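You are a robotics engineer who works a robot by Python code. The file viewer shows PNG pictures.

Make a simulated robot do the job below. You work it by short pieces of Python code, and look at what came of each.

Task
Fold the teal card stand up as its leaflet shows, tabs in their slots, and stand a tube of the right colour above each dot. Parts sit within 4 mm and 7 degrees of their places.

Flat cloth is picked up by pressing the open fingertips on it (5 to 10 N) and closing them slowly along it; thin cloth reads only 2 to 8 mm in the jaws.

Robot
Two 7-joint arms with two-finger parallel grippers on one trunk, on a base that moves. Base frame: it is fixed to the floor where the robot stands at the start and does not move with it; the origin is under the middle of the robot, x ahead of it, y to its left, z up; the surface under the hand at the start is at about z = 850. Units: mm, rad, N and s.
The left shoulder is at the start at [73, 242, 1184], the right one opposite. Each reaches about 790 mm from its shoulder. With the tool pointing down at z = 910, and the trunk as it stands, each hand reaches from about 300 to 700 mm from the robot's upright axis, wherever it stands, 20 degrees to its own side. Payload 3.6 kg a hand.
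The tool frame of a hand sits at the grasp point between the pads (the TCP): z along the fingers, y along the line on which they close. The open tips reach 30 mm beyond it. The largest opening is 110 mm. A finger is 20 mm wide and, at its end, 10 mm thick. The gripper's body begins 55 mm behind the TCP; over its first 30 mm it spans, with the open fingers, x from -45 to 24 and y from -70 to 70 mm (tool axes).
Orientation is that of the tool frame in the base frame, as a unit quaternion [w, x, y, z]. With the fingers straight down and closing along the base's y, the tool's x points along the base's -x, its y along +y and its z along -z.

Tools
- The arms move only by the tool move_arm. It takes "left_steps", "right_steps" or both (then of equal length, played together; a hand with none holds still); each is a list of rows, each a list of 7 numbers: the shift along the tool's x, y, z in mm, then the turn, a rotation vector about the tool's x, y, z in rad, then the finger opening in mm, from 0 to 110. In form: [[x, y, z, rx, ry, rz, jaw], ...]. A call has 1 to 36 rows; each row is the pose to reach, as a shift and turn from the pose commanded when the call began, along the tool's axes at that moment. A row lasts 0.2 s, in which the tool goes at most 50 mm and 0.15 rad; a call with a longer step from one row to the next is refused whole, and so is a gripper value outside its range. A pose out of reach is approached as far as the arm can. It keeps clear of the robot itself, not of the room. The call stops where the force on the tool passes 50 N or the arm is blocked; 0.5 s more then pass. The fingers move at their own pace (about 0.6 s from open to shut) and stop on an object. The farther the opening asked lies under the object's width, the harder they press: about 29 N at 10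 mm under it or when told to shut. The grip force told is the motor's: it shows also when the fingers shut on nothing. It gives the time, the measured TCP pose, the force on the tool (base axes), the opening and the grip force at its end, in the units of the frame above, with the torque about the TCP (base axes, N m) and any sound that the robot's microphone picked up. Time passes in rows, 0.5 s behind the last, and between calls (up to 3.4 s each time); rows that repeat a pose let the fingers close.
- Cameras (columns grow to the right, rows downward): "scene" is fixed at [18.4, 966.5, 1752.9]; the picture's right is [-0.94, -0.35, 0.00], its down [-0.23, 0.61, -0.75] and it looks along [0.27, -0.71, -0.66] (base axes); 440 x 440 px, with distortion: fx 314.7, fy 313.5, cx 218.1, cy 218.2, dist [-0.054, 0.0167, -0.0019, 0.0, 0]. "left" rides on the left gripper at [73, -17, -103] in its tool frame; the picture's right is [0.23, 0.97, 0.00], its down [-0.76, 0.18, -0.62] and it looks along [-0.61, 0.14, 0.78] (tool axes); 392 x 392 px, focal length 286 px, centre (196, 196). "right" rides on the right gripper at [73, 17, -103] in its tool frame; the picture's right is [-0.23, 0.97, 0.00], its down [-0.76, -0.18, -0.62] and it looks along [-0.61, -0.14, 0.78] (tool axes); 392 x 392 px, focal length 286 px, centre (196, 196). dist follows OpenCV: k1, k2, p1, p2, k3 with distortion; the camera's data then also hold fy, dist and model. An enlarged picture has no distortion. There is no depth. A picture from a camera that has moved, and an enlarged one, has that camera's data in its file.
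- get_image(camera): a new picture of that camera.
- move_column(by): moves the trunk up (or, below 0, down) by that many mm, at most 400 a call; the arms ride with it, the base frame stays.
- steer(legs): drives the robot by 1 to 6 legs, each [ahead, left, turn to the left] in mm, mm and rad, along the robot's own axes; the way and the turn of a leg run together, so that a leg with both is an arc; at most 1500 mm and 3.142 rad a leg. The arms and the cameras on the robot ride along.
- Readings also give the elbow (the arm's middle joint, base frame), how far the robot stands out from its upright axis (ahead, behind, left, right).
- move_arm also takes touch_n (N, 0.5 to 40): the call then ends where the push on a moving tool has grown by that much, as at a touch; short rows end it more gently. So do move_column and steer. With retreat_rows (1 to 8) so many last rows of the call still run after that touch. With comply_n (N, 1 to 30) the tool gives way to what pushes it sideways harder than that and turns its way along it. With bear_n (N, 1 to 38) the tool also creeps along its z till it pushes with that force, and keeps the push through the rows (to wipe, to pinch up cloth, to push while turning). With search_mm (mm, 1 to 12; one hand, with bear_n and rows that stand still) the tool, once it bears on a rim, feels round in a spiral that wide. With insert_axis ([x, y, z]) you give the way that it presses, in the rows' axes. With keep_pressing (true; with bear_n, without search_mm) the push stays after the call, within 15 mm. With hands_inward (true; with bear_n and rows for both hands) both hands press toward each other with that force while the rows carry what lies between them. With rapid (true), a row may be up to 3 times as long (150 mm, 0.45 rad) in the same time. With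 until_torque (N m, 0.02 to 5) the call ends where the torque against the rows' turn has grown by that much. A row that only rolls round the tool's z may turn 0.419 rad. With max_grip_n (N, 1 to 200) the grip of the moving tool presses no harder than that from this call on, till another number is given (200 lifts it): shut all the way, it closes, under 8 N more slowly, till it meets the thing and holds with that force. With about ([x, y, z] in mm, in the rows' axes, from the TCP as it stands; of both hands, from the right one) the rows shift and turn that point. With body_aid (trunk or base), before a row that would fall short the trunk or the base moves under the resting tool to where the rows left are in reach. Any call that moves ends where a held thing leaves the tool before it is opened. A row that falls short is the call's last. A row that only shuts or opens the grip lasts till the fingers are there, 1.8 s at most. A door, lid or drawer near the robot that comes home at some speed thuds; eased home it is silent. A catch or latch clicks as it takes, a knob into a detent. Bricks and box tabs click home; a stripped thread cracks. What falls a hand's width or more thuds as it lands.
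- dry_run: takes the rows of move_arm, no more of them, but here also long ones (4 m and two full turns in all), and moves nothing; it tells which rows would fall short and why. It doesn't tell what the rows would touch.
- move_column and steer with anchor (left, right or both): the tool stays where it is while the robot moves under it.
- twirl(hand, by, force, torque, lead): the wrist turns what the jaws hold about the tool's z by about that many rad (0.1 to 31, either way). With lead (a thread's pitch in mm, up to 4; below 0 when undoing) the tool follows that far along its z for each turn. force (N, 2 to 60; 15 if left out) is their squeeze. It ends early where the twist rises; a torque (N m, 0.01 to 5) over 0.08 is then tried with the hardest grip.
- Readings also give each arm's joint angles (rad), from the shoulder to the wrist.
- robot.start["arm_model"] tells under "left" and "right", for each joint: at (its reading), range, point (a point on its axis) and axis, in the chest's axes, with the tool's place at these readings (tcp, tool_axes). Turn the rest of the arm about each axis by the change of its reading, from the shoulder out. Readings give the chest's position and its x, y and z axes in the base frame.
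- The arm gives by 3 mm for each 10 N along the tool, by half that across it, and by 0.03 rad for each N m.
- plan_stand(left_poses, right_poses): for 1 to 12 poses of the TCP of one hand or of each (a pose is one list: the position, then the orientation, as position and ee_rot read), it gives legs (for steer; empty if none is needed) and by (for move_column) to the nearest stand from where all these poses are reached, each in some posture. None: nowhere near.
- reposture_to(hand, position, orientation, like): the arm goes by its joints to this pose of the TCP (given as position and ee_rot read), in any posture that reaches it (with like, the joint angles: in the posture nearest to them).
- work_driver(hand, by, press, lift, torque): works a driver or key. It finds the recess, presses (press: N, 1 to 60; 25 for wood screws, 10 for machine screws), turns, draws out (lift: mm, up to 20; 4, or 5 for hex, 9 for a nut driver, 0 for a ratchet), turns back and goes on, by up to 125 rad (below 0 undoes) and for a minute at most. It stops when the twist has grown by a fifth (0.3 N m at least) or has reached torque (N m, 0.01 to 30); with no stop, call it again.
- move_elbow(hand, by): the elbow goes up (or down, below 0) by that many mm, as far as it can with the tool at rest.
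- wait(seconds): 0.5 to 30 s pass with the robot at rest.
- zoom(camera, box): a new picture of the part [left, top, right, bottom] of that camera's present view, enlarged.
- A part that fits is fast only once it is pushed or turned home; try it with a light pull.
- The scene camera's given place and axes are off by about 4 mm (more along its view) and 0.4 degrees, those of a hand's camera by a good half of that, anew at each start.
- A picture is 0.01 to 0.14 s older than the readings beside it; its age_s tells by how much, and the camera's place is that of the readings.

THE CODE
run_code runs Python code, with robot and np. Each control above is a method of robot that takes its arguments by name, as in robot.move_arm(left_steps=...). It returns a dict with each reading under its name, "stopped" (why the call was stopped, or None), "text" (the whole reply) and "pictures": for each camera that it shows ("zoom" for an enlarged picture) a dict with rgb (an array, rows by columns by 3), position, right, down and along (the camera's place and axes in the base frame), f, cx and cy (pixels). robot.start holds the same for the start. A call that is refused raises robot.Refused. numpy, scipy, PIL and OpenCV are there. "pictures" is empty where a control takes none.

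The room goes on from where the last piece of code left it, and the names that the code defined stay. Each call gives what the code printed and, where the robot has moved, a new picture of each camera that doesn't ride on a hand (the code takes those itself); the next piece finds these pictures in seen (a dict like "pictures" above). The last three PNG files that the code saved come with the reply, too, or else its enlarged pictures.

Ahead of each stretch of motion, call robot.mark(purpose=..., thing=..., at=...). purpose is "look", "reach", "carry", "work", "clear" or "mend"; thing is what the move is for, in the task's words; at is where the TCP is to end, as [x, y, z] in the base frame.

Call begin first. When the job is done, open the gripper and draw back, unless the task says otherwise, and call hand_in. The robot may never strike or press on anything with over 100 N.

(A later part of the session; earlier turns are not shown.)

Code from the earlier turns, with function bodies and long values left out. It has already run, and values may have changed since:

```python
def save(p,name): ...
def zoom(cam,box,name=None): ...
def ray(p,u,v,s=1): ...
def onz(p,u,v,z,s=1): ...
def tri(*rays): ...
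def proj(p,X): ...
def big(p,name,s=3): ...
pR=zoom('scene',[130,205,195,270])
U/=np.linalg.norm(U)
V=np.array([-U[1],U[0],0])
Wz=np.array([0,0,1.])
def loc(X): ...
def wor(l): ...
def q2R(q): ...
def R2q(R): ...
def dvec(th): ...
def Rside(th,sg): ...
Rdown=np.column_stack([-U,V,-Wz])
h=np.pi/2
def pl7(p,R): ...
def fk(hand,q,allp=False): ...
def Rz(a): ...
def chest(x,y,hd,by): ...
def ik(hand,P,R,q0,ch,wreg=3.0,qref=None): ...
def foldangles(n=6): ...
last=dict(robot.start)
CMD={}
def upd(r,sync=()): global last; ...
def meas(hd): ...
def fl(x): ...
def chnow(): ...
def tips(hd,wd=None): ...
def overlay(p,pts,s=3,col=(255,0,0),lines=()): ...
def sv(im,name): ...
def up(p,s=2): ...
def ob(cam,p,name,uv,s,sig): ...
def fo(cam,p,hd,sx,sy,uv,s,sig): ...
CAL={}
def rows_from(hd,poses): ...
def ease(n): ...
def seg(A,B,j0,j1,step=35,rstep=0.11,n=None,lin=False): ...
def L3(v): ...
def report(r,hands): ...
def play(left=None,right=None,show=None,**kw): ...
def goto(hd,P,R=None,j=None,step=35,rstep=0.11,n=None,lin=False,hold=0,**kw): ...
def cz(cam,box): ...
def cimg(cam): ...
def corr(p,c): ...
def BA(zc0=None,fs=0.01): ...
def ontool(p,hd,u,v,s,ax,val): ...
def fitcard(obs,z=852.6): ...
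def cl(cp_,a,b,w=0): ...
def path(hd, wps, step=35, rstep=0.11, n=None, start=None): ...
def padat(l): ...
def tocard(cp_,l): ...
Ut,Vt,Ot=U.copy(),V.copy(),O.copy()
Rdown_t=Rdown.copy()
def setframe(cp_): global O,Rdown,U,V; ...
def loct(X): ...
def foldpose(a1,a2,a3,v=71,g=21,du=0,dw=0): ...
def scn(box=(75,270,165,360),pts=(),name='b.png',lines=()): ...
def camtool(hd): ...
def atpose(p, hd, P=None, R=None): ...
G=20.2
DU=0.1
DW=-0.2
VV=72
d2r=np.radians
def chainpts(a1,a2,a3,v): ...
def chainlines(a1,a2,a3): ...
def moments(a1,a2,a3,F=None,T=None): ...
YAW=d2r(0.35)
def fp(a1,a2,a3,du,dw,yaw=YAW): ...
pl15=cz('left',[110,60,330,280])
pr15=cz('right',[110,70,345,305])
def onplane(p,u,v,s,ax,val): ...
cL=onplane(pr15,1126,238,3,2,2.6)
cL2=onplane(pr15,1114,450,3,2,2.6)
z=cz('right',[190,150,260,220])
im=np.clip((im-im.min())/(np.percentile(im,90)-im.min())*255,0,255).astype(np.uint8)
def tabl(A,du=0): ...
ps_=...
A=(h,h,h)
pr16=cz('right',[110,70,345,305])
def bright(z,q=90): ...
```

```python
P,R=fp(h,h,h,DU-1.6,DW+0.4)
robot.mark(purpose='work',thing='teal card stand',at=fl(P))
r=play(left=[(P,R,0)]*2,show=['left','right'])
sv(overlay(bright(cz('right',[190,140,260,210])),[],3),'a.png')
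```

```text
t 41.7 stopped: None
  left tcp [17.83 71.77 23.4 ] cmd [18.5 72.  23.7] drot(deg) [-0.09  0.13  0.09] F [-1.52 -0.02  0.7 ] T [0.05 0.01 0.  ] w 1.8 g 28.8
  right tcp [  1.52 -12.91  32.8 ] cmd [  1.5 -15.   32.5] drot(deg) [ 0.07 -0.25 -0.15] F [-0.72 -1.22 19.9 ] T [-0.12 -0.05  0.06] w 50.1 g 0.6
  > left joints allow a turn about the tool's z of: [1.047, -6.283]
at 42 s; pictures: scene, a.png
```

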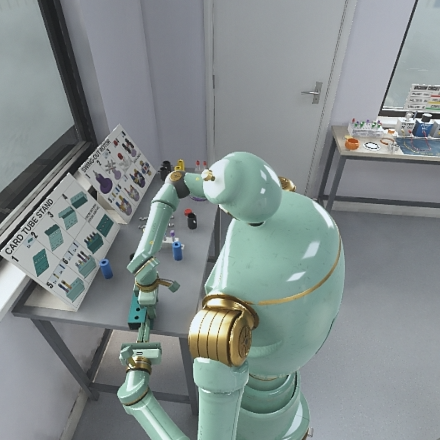

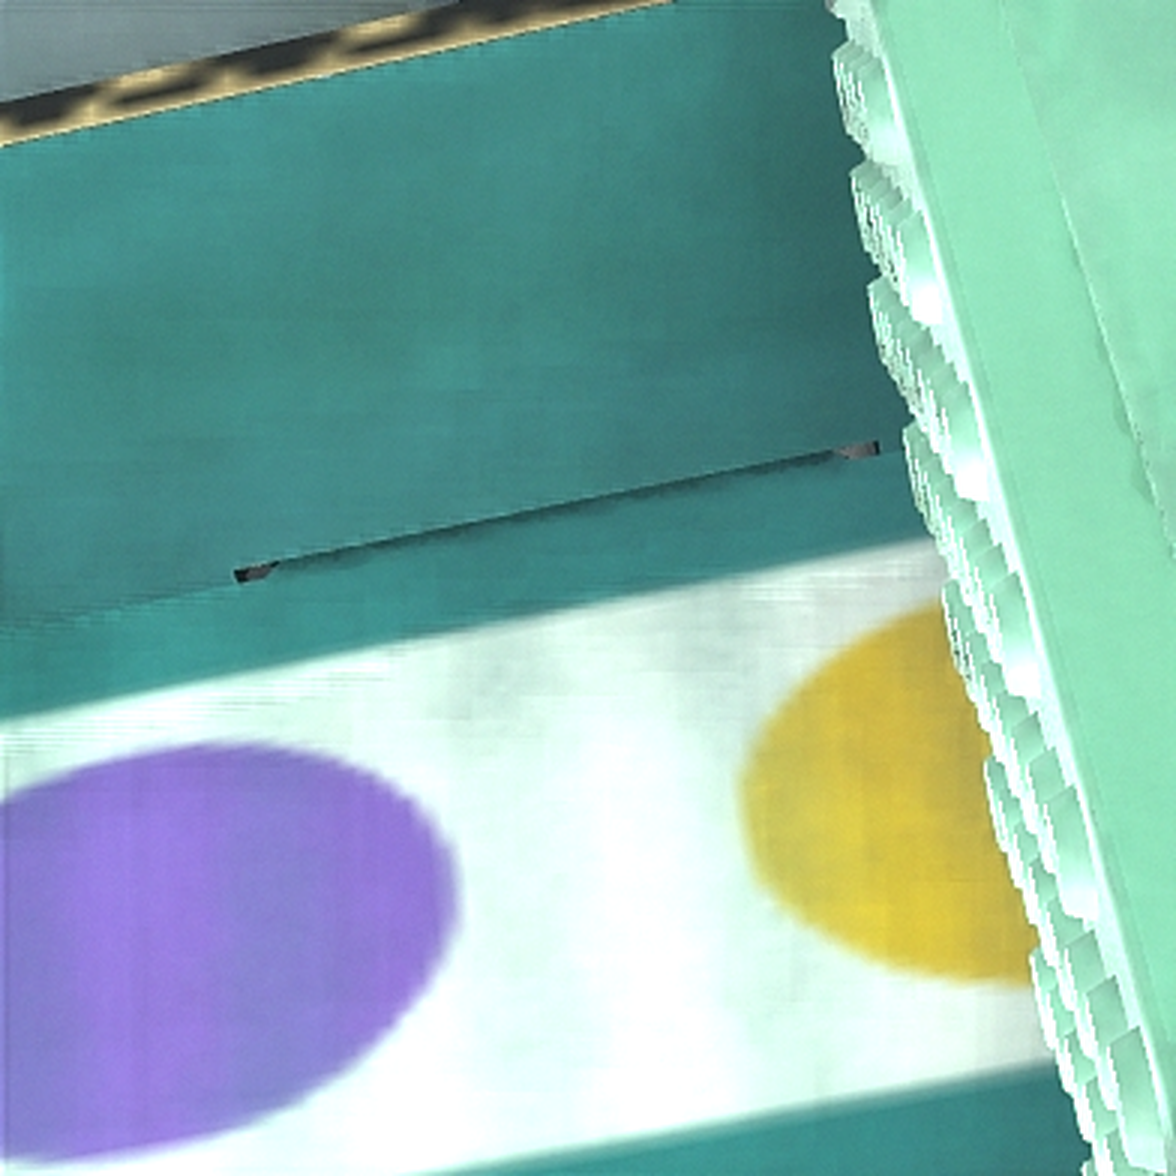

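```python
P,R=fp(h,h,h,DU-1.6,DW+1.4)
r=play(left=[(P,R,0)]*2,show=['left','right'])
sv(overlay(bright(cz('right',[190,140,260,210])),[],3),'a.png')
def wort(l): return Ot+l[0]*Ut+l[1]*Vt+l[2]*Wz
ch=chnow(); q=np.array(last['right_joint angles'])
for l,yaw in [([0,0,140],0),([20,-140,140],-15),([34,-273,130],-30),([34,-273,90],-30),([104,-271,90],-30),([104,-271,170],-30),([70,-120,170],-50),([47,32,140],-70),([47,32,88],-70),([47,-55,88],-70),([47,32,140],-90)]:
    q,e=ik('right',wort(l),Rz(d2r(yaw))@Rdown_t,q,ch);print(' R',l,yaw,q,round(e,1),ch[0]+ch[1]@fk('right',q,True)[2][3])
cR=corr(pR,CAL['scene'])
for n,uv in {'yellow':(310,489),'grey':(493,505),'blue':(674,519),'purple':(860,533)}.items(): print(n,loct(onz(cR,*uv,934.5,3)))
```

```text
t 42.2 stopped: None
  left tcp [17.73 71.27 23.8 ] cmd [18.5 72.  24.7] drot(deg) [-0.    0.29  0.25] F [-1.54  0.2  -2.5 ] T [-0.02  0.15  0.01] w 1.8 g 28.9
  right tcp [  1.61 -12.95  32.8 ] cmd [  1.5 -15.   32.5] drot(deg) [ 0.07 -0.25 -0.15] F [-0.36 -1.15 20.2 ] T [-0.09 -0.04  0.03] w 50.1 g 0.4
  > left joints allow a turn about the tool's z of: [1.047, -6.283]
 R [0, 0, 140] 0 [ 1.9   0.09 -1.76  1.81 -1.92  1.63 -2.18] 0.0 [ 425.96  197.29 1236.11]
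 R [20, -140, 140] -15 [ 1.93  0.49 -1.83  1.93 -1.93  1.62 -2.2 ] 0.0 [ 400.72   76.4  1237.82]
 R [34, -273, 130] -30 [ 1.95  0.79 -1.91  1.87 -1.95  1.62 -2.3 ] 0.0 [ 352.45   -3.79 1229.02]
 R [34, -273, 90] -30 [ 1.86  0.78 -1.93  1.85 -1.99  1.54 -2.26] 0.0 [ 357.35   -1.48 1208.48]
 R [104, -271, 90] -30 [ 1.82  0.6  -1.91  1.51 -1.92  1.55 -2.43] 0.0 [ 389.85   45.29 1203.55]
 R [104, -271, 170] -30 [ 1.98  0.61 -1.89  1.53 -1.86  1.7  -2.51] 0.0 [ 382.04   43.06 1246.78]
 R [70, -120, 170] -50 [ 1.92  0.36 -1.75  1.69 -1.92  1.74 -1.75] 0.0 [ 413.31  113.79 1241.4 ]
 R [47, 32, 140] -70 [ 1.81 -0.03 -1.69  1.53 -2.02  1.75 -1.15] 0.0 [ 426.71  237.55 1209.76]
 R [47, 32, 88] -70 [ 1.71 -0.04 -1.74  1.52 -2.08  1.68 -1.11] 0.0 [ 427.31  240.2  1177.24]
 R [47, -55, 88] -70 [ 1.73  0.21 -1.77  1.7  -2.08  1.65 -1.17] 0.0 [ 427.93  160.   1183.48]
 R [47, 32, 140] -90 [ 1.78 -0.03 -1.66  1.53 -2.06  1.79 -0.81] 0.0 [ 427.27  236.87 1203.04]
yellow [ 105.4  -273.56   84.5 ]
grey [  69.56 -273.27   84.5 ]
blue [  34.43 -273.48   84.5 ]
purple [  -1.46 -273.79   84.5 ]
at 42 s; pictures: scene, a.png
```

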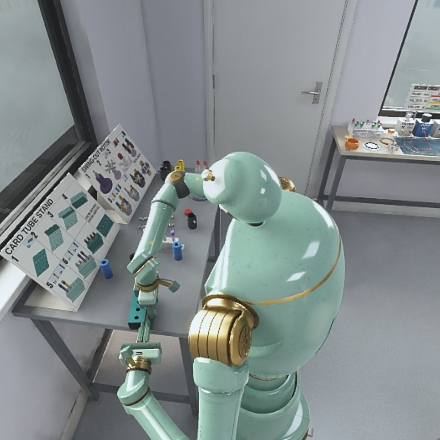

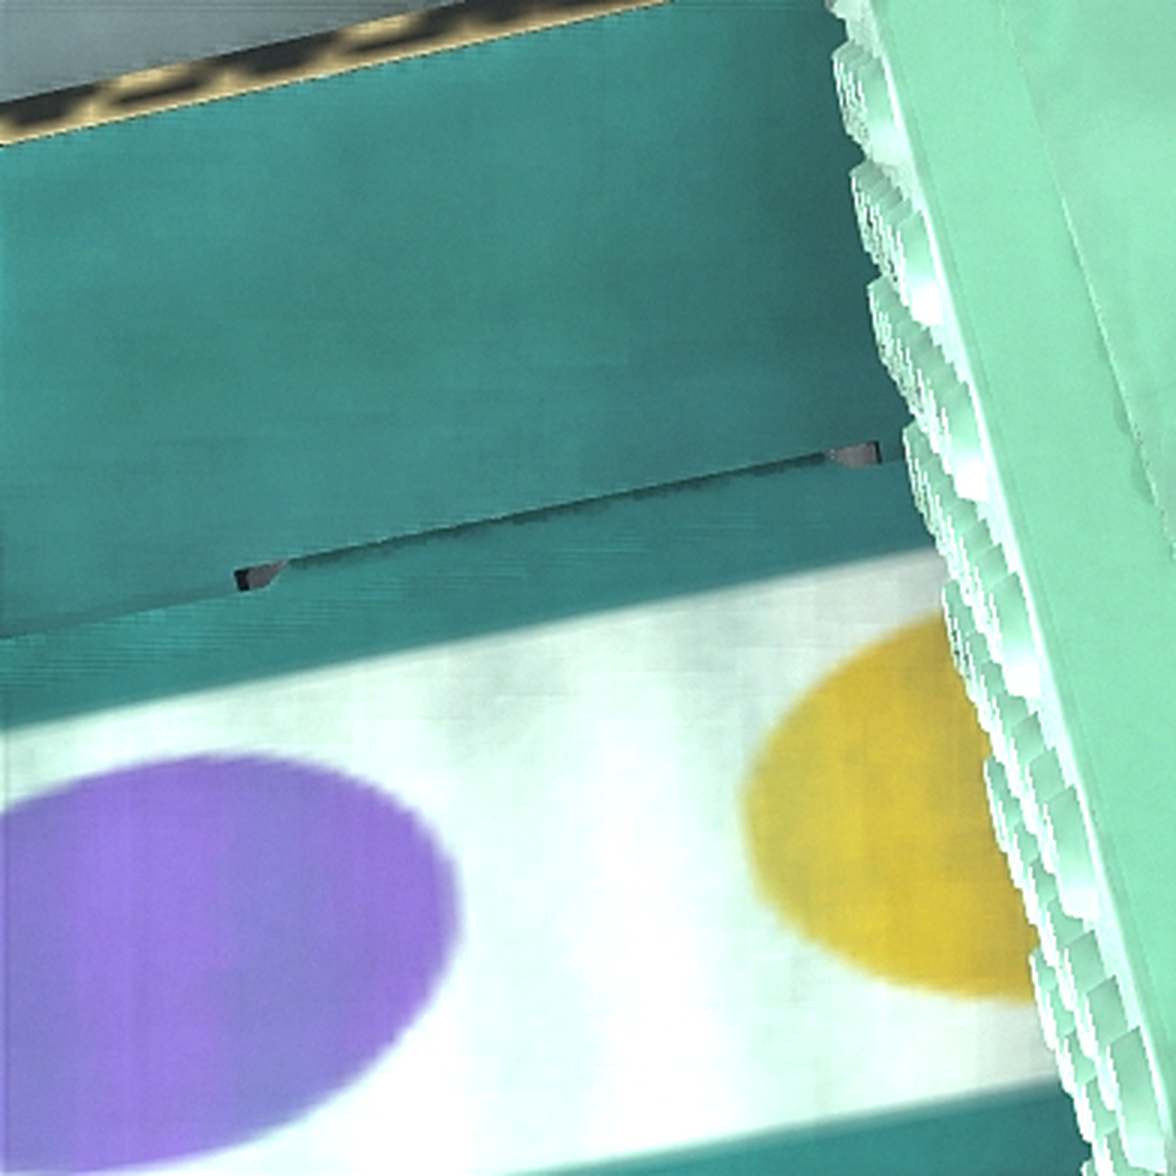

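```python
TUBE={'yellow':[105.2,-273.5],'grey':[69.6,-273.4],'blue':[34.2,-273.5],'purple':[-1.4,-273.7]}
Rpick=Rz(d2r(-25))@Rdown_t
CMD['right']=(wor([1.5,-15,26]),Rdown)
robot.mark(purpose='reach',thing='blue tube',at=fl(wort([*TUBE['blue'],90])))
rp_=path('right',[(wor([0,-16,62]),Rdown,50),(wor([-4,-60,125]),Rz(d2r(-8))@Rdown,45),(wort([26,-220,145]),Rz(d2r(-20))@Rdown_t,36),(wort([*TUBE['blue'],130]),Rpick,34)],step=32)
P,R=fp(h,h,h,DU-1.8,DW+0.5)
r=play(right=rp_,left=[(P,R,0)]*len(rp_))
# slide the stand back
Oold,Uold=wor([-0.6,0.5,0]),Rz(d2r(0.35))@U
Onew=wort([1.7,-5,0]); dy=np.arctan2(Ut[1],Ut[0])-np.arctan2(Uold[1],Uold[0])
Pn=Onew+Rz(dy)@(P-Oold); Rn=Rz(dy)@R
robot.mark(purpose='carry',thing='teal card stand',at=fl(Pn))
s_=seg(CMD['left'],(Pn,Rn),0,0,n=7)
s_=[(p+Wz*2.0*np.sin(np.pi*(i+1)/7),r_,j) for i,(p,r_,j) in enumerate(s_)]
O,U,V=Onew,Ut.copy(),Vt.copy(); Rdown=Rdown_t.copy()
r=play(left=s_,show=['left','right'])
s17=scn(box=(118,272,173,327),lines=chainlines(h,h,h))
pr17=cimg('right'); sv(overlay(pr17,[wort([*TUBE[k],84.5]) for k in TUBE],3),'a.png')
```

```text
t 45.2 stopped: None
  left tcp [19.03 71.27 24.2 ] cmd [18.3 72.  23.8] drot(deg) [-0.09  0.43  0.02] F [-0.26  0.43  2.7 ] T [-0.02  0.06 -0.03] w 1.8 g 29.4
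  right tcp [  -4.99 -305.2   126.8 ] cmd [  -7.43 -304.75  130.  ] drot(deg) [ 0.05  0.1  -0.16] F [0.17 0.15 0.  ] T [ 0.01  0.03 -0.01] w 33.8 g 0.0
  > left joints allow a turn about the tool's z of: [1.047, -6.283]
  > right joints allow a turn about the tool's z of: [5.934, -0.524]
t 47.1 stopped: None
  left tcp [20.34 70.06 23.5 ] cmd [19.34 71.38 23.8 ] drot(deg) [-0.1   0.13  0.12] F [ 0.49 -0.12  1.8 ] T [-0.07  0.02  0.02] w 1.8 g 29.1
  right tcp [  35.03 -268.39  126.7 ] cmd [  32.5 -268.5  130. ] drot(deg) [ 0.04  0.11 -0.04] F [-0.12 -0.07  0.2 ] T [-0.03  0.01 -0.02] w 33.8 g 0.1
  > left joints allow a turn about the tool's z of: [1.047, -6.283]
at 47 s; pictures: scene, b.png, a.png
```

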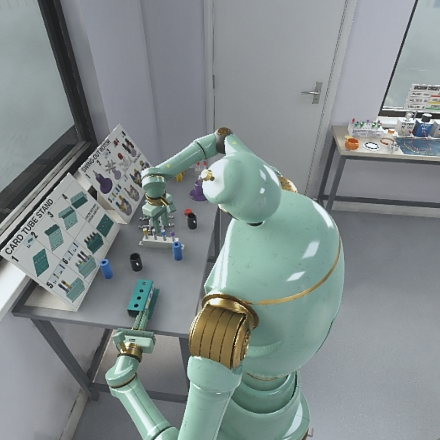

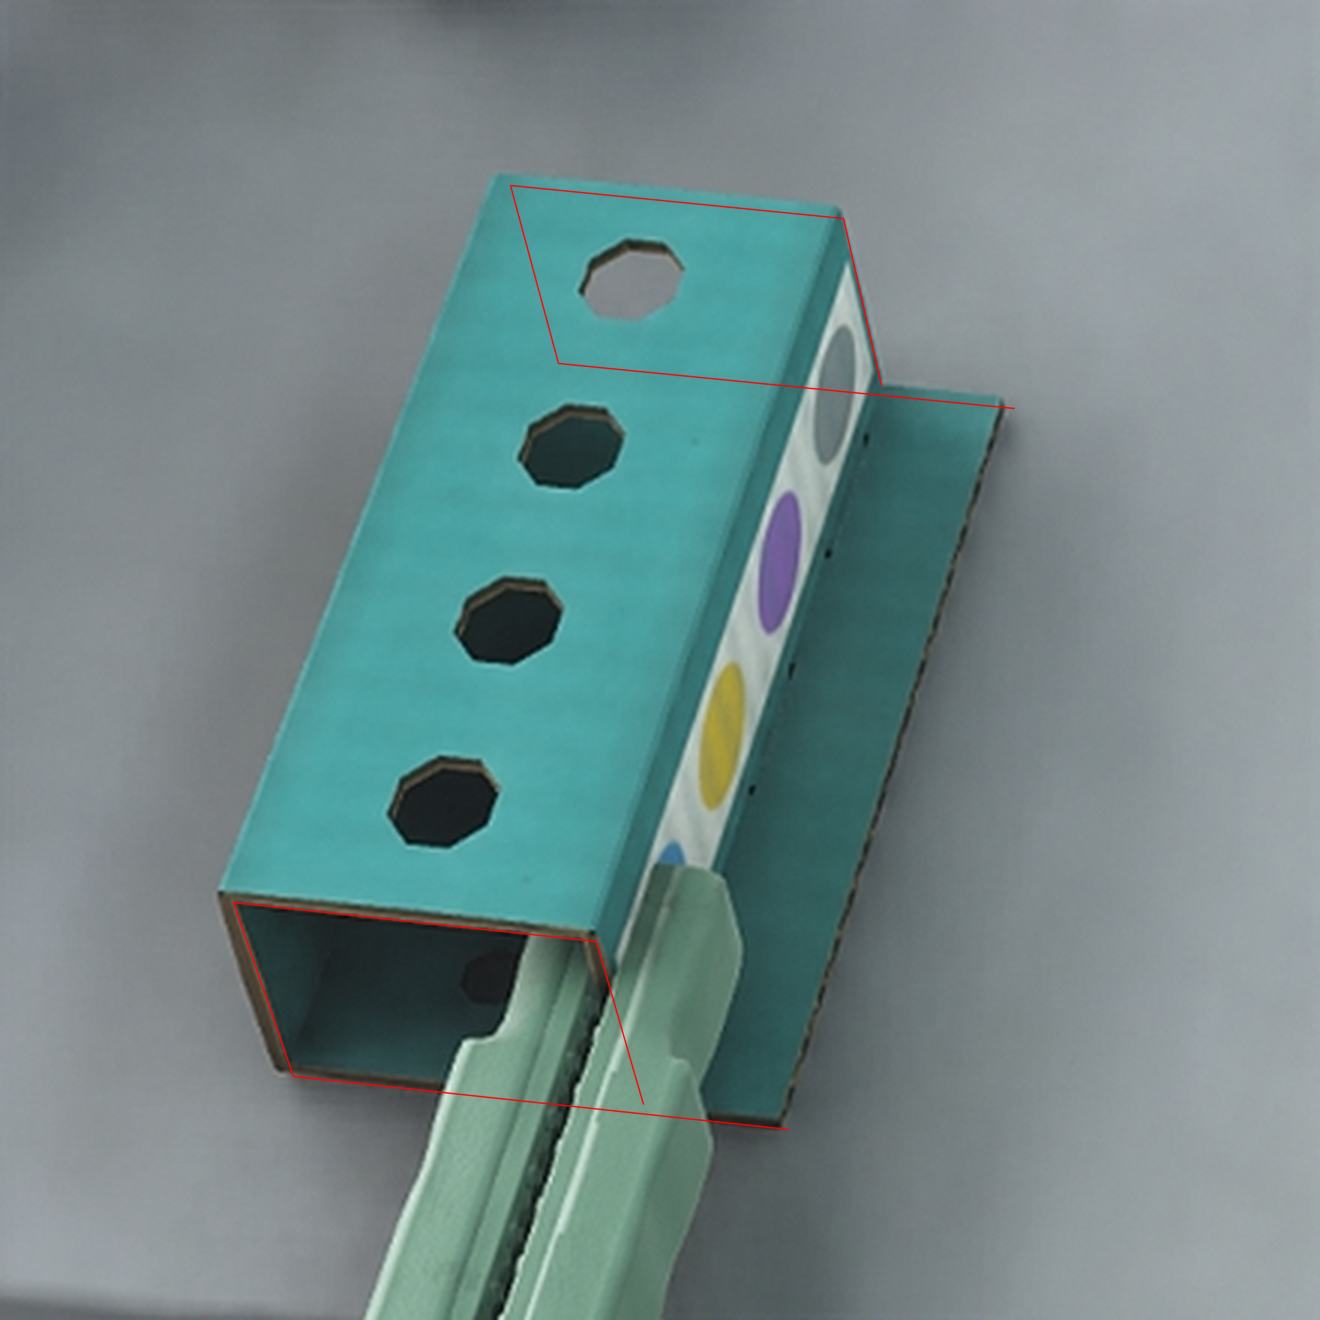

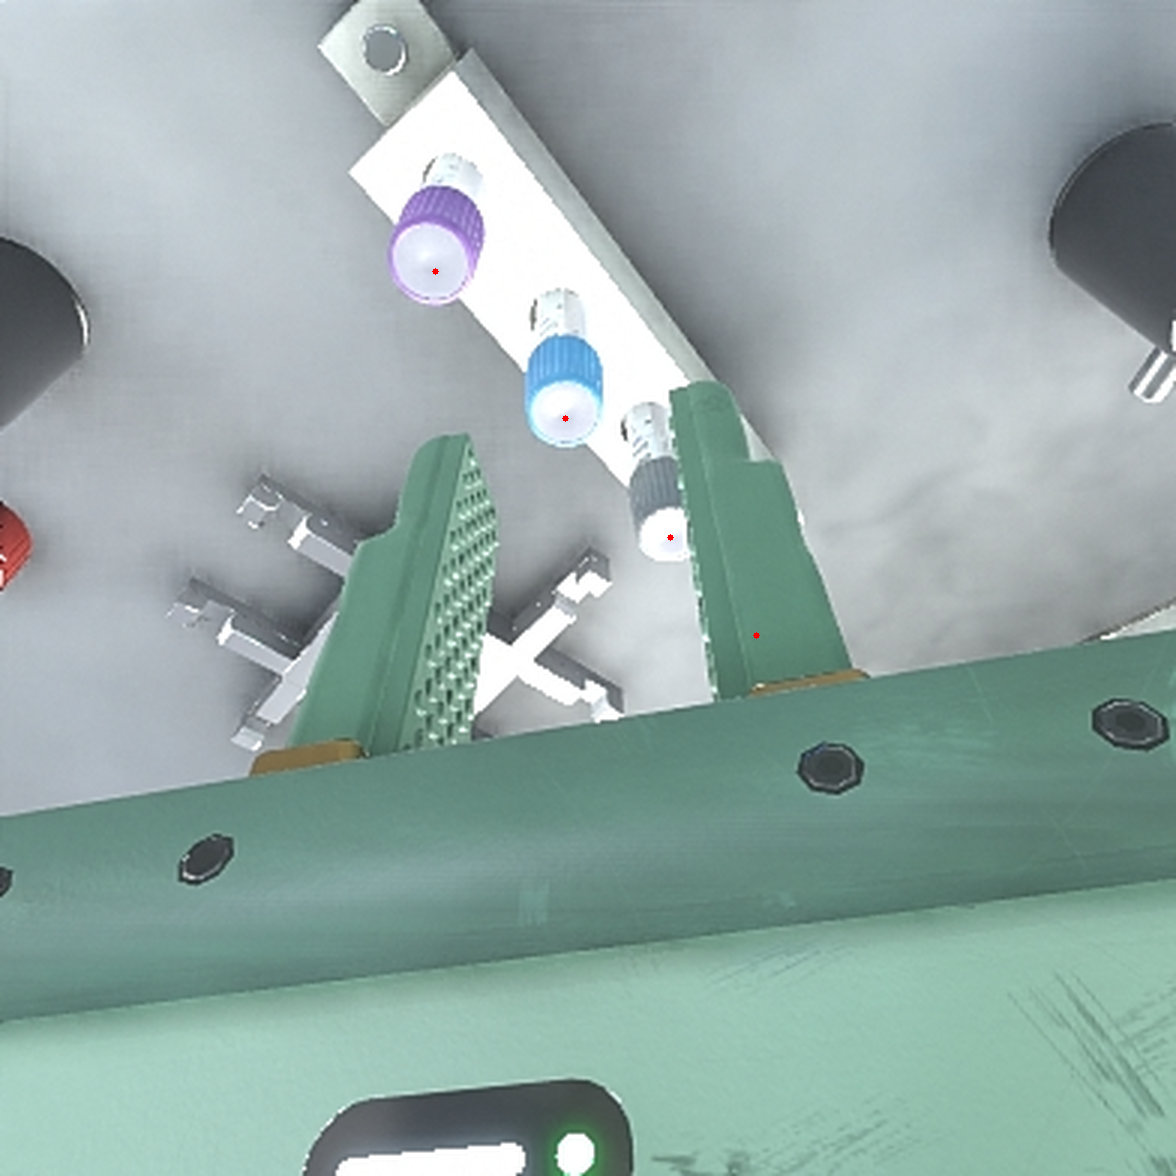

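```python
P,R=CMD['left']
Pb=P+45*V+2*Wz
robot.mark(purpose='clear',thing='teal card stand',at=fl(Pb))
r=play(left=[(P,R,15)]+seg((P,R),(Pb,R),15,15,n=4),show=['left','right'])
s18=scn(box=(118,272,173,327),lines=chainlines(h,h,h))
pl18=cz('left',[80,0,290,210]); sv(overlay(pl18,[wor([45,v,45]) for v in(-43.6,-14.55,14.55,43.6)],3,lines=chainlines(h,h,h)),'a.png')
s19=scn(box=(135,205,190,260),pts=tips('right'),name='c.png')
```

```text
t 48.8 stopped: None
  left tcp [ 20.46 115.47  26.4 ] cmd [ 19.34 116.38  25.8 ] drot(deg) [-0.05  0.06  0.28] F [0.05 0.19 0.4 ] T [-0.04 -0.05  0.01] w 14.9 g 0.0
  right tcp [  35.1  -268.51  126.6 ] cmd [  32.5 -268.5  130. ] drot(deg) [ 0.04  0.11 -0.04] F [ 0.56 -1.07 -0.6 ] T [0.03 0.02 0.01] w 33.8 g 0.0
  > left joints allow a turn about the tool's z of: [1.047, -6.283]
at 49 s; pictures: scene, b.png, a.png, c.png
```

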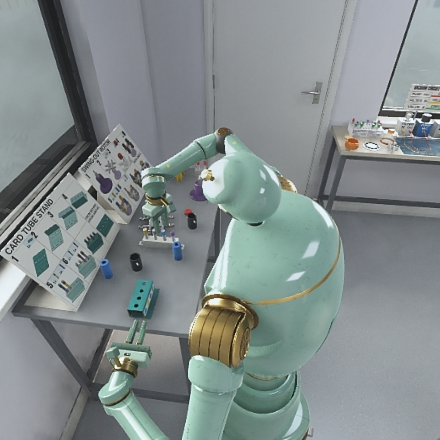

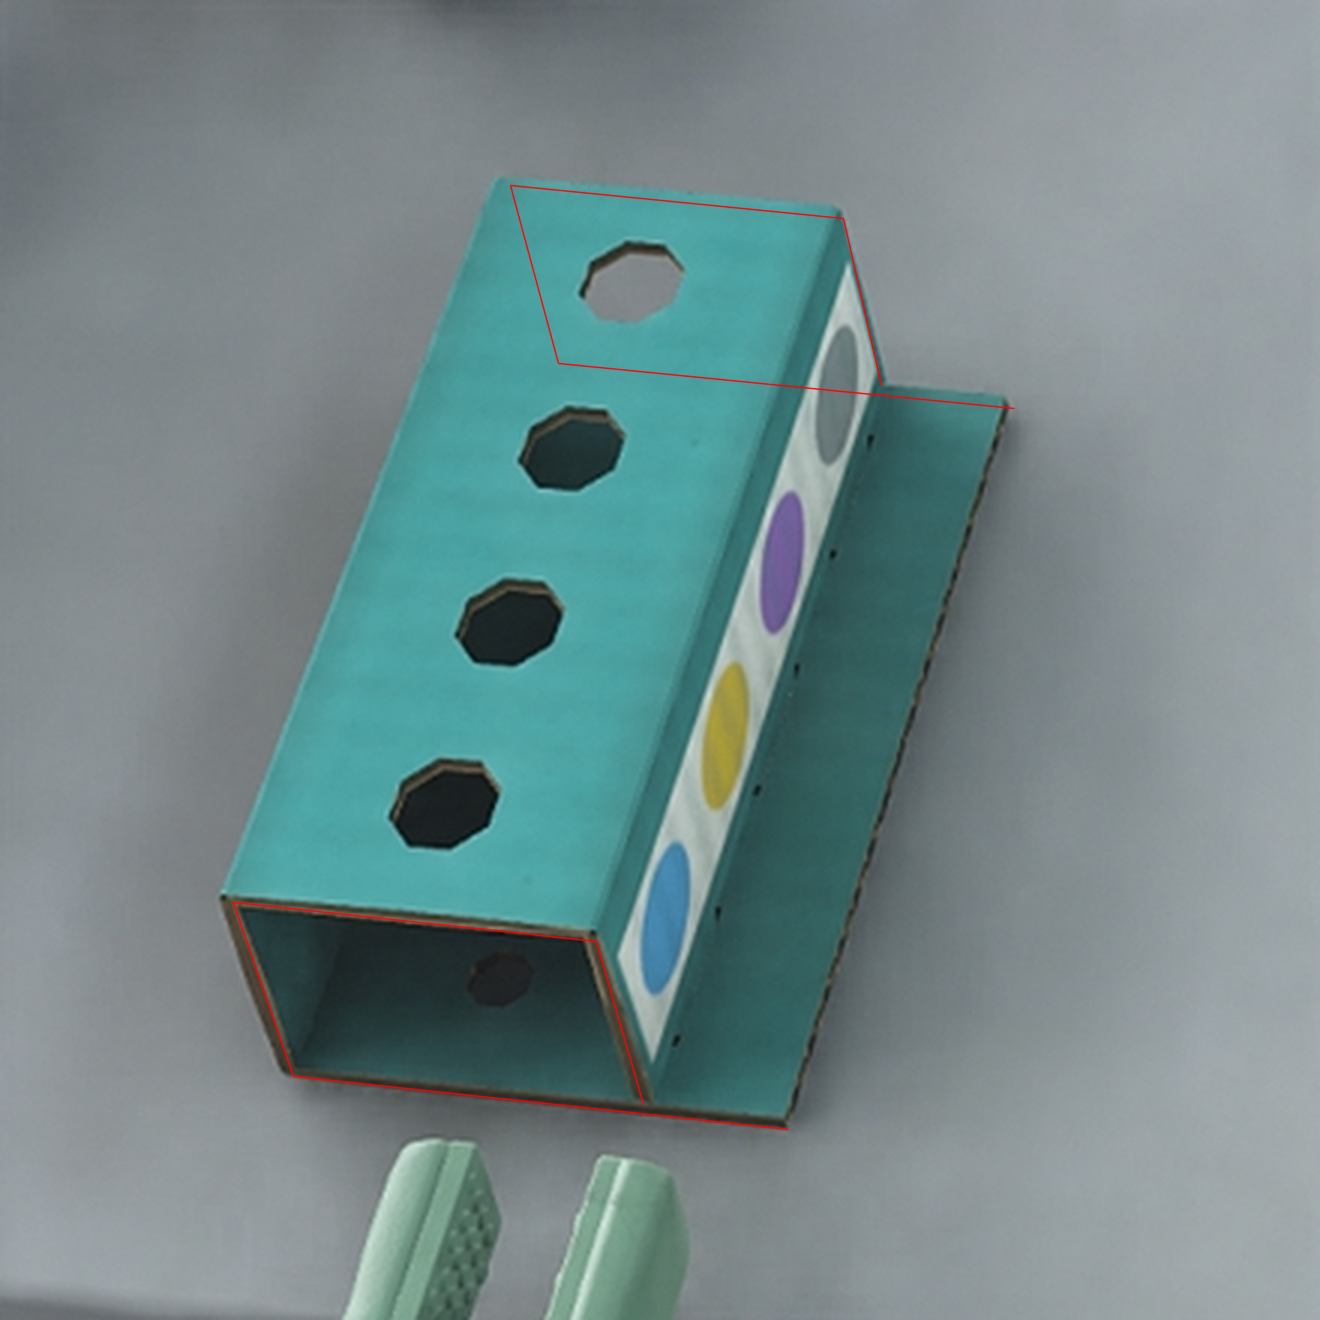

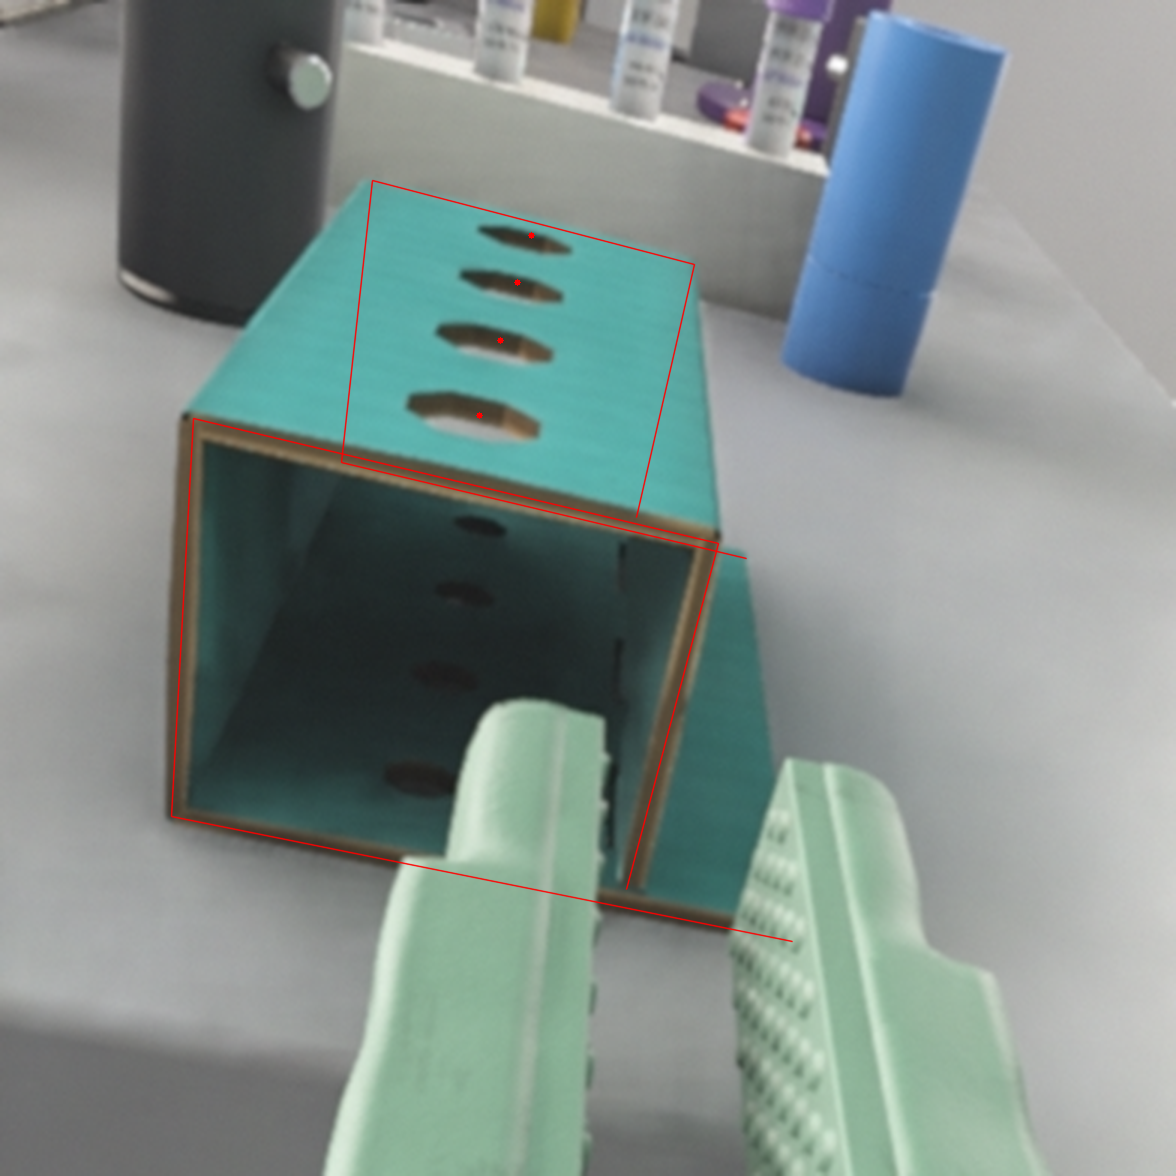

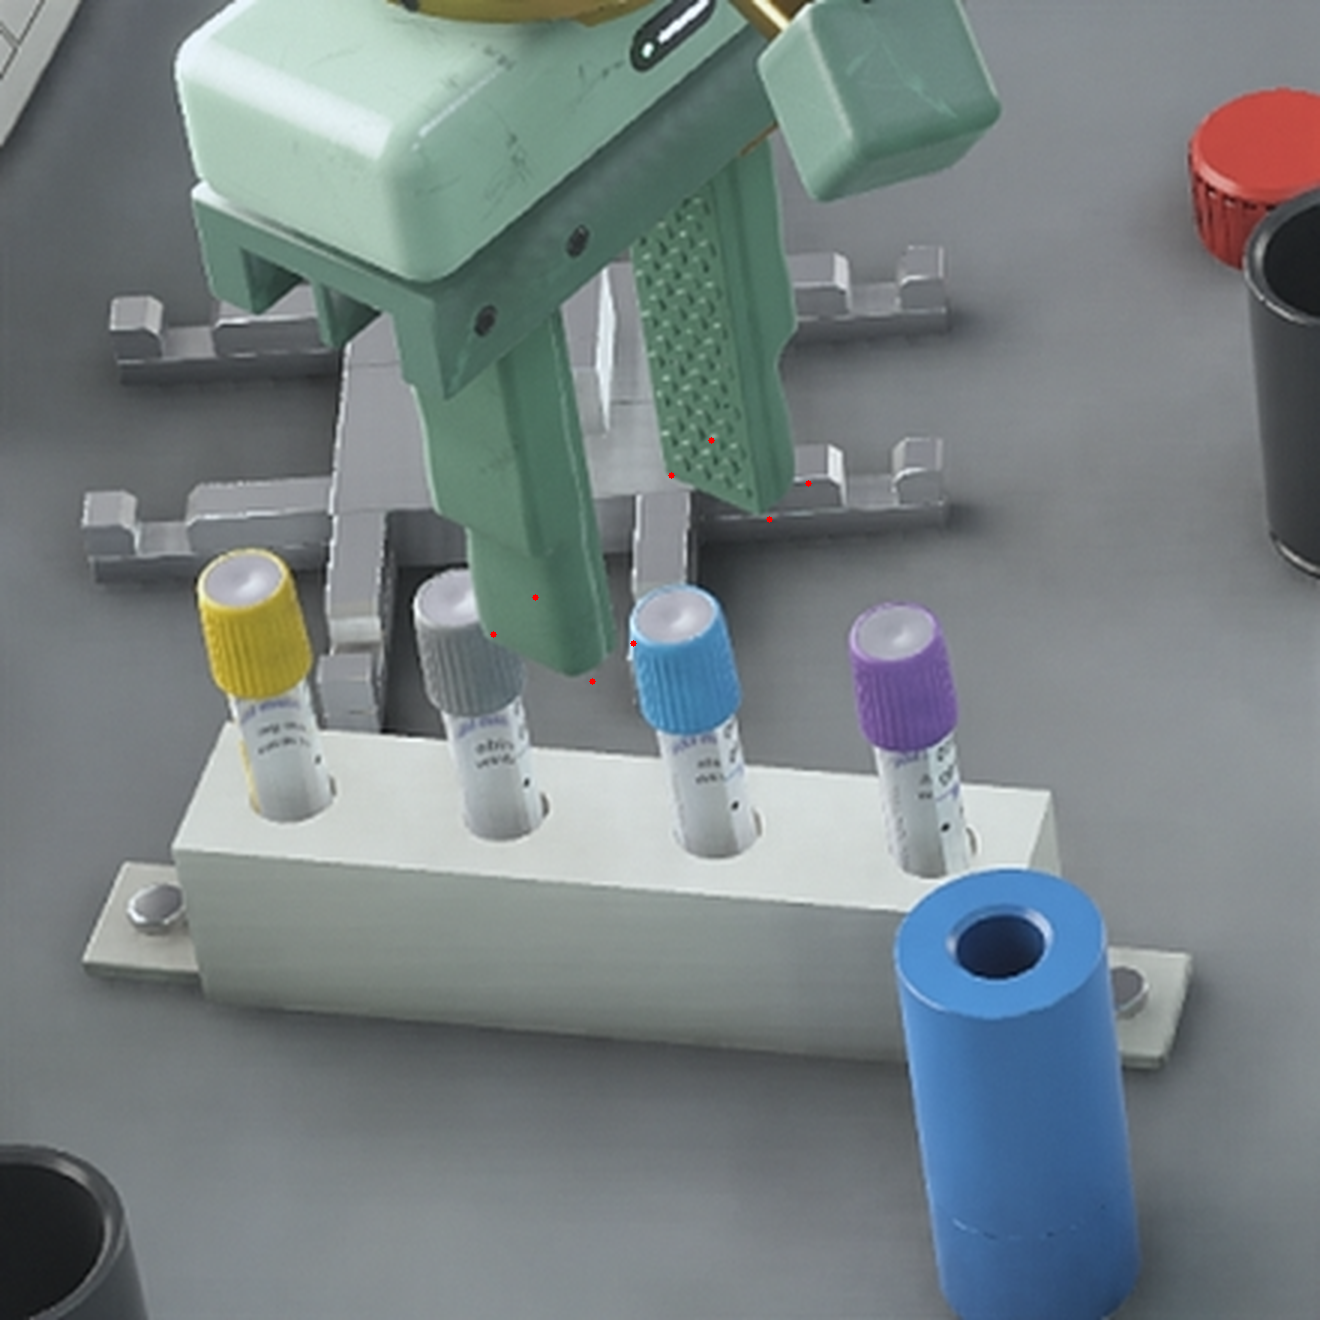

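```python
z20=cz('right',[115,55,255,195]); big(z20,'a.png',3)
for n,a,b in [('purple',(430,262),(897,633)),('blue',(564,413),(675,615)),('grey',(669,533),(457,597))]:
    x,e=tri(ray(pr17,*a,3),ray(s19,*b,3)); print(n,loc(x),round(e,2),loc(onz(pr17,*a,934.5,3)),loc(onz(s19,*b,934.5,3)))
print('yellow',loc(onz(s19,243,578,934.5,3)))
for a,b in [((473,417),(444,804)),((494,344),(510,622)),((511,286),(572,449)),((524,240),(632,282))]:
    x,e=tri(ray(pl18,*a,3),ray(s18,*b,3)); print('hole',loc(x),round(e,2),loc(onz(s18,*b,895,3)))
print('small hole',loc(onz(s18,501,979,852.6,3)))
print('rack top',[loc(onz(s19,717,830,850+z,3)) for z in (35,38,40,42)])
pt=atpose(pr17,'right')
for uv in [(468,433),(670,389)]:
    o,d=ray(pt,*uv,3); print(o+d*(10-o[0])/d[0])
```

```text
purple [  -4.22 -267.95   85.01] 0.57 [  -4.69 -268.26   84.5 ] [  -3.49 -268.35   84.5 ]
blue [  32.13 -268.12   84.48] 0.61 [  31.47 -268.03   84.5 ] [  32.77 -268.32   84.5 ]
grey [  68.2  -268.59   83.76] 0.68 [  66.95 -268.06   84.5 ] [  68.58 -268.37   84.5 ]
yellow [ 104.03 -268.73   84.5 ]
hole [45.92 43.31 44.72] 0.39 [46.23 43.35 45.  ]
hole [46.05 14.02 44.49] 0.41 [46.3  14.21 45.  ]
hole [ 46.16 -14.87  44.49] 0.48 [ 46.47 -14.68  45.  ]
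hole [ 46.33 -44.1   44.3 ] 0.53 [ 46.63 -43.77  45.  ]
small hole [45.66 43.42  2.6 ]
rack top [array([  31.92, -269.48,   35.  ]), array([  30.84, -266.57,   38.  ]), array([  30.12, -264.63,   40.  ]), array([  29.41, -262.7 ,   42.  ])]
[ 10.   -17.92  28.32]
[10.   17.69 28.71]
at 49 s; pictures: a.png
```

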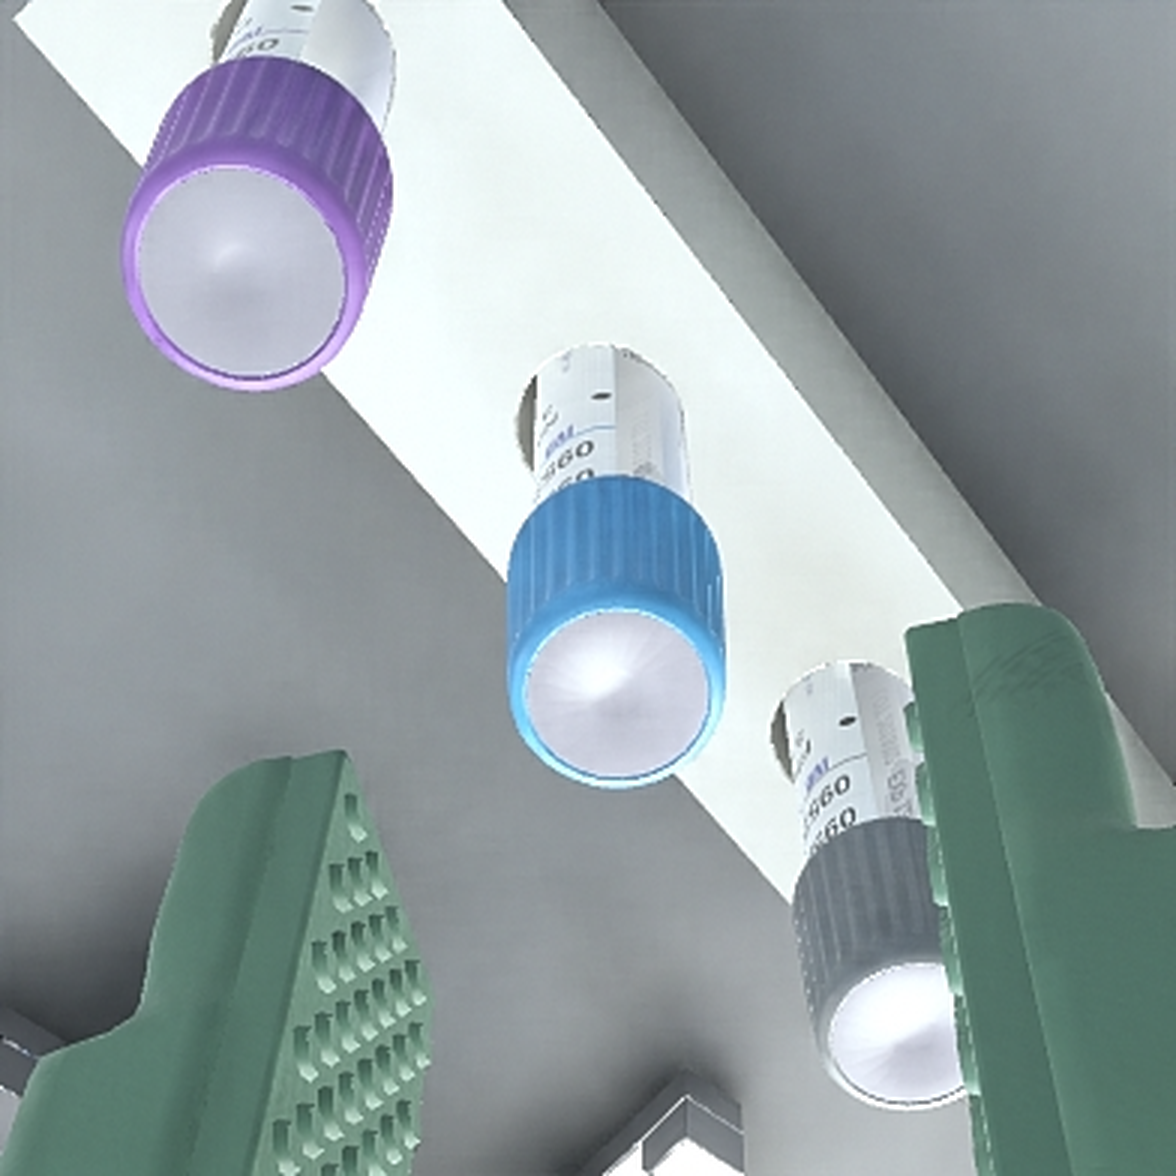

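```python
CMD['right']=(wor([35.0,-268.45,126.7]),Rpick)
TB={'blue':[31.5,-268.1],'purple':[-4.5,-268.1],'grey':[67.3,-268.2],'yellow':[102.8,-268.5]}
Pk=wor([*TB['blue'],91])
robot.mark(purpose='reach',thing='blue tube',at=fl(Pk))
r=play(right=path('right',[(wor([*TB['blue'],112]),Rpick,32),(Pk,Rpick,30)],step=10)+[(Pk,Rpick,0)],max_grip_n=14)
z=zoom('right',[120,110,270,260]); zt=atpose(z,'right')
sv(overlay(zt,[[0,0,6.5],[0,0,25]],3),'a.png')
s20=scn(box=(135,205,190,260),name='c.png')
```

```text
t 50.9 stopped: None
  right tcp [  29.76 -267.6    92.4 ] cmd [  31.5 -268.1   91. ] drot(deg) [ 0.04  0.11 -0.04] F [-0.24  0.68  1.6 ] T [ 0.03  0.07 -0.01] w 14.4 g 11.4
  > right joints allow a turn about the tool's z of: [5.76, -0.698]
at 51 s; pictures: scene, a.png, c.png
```

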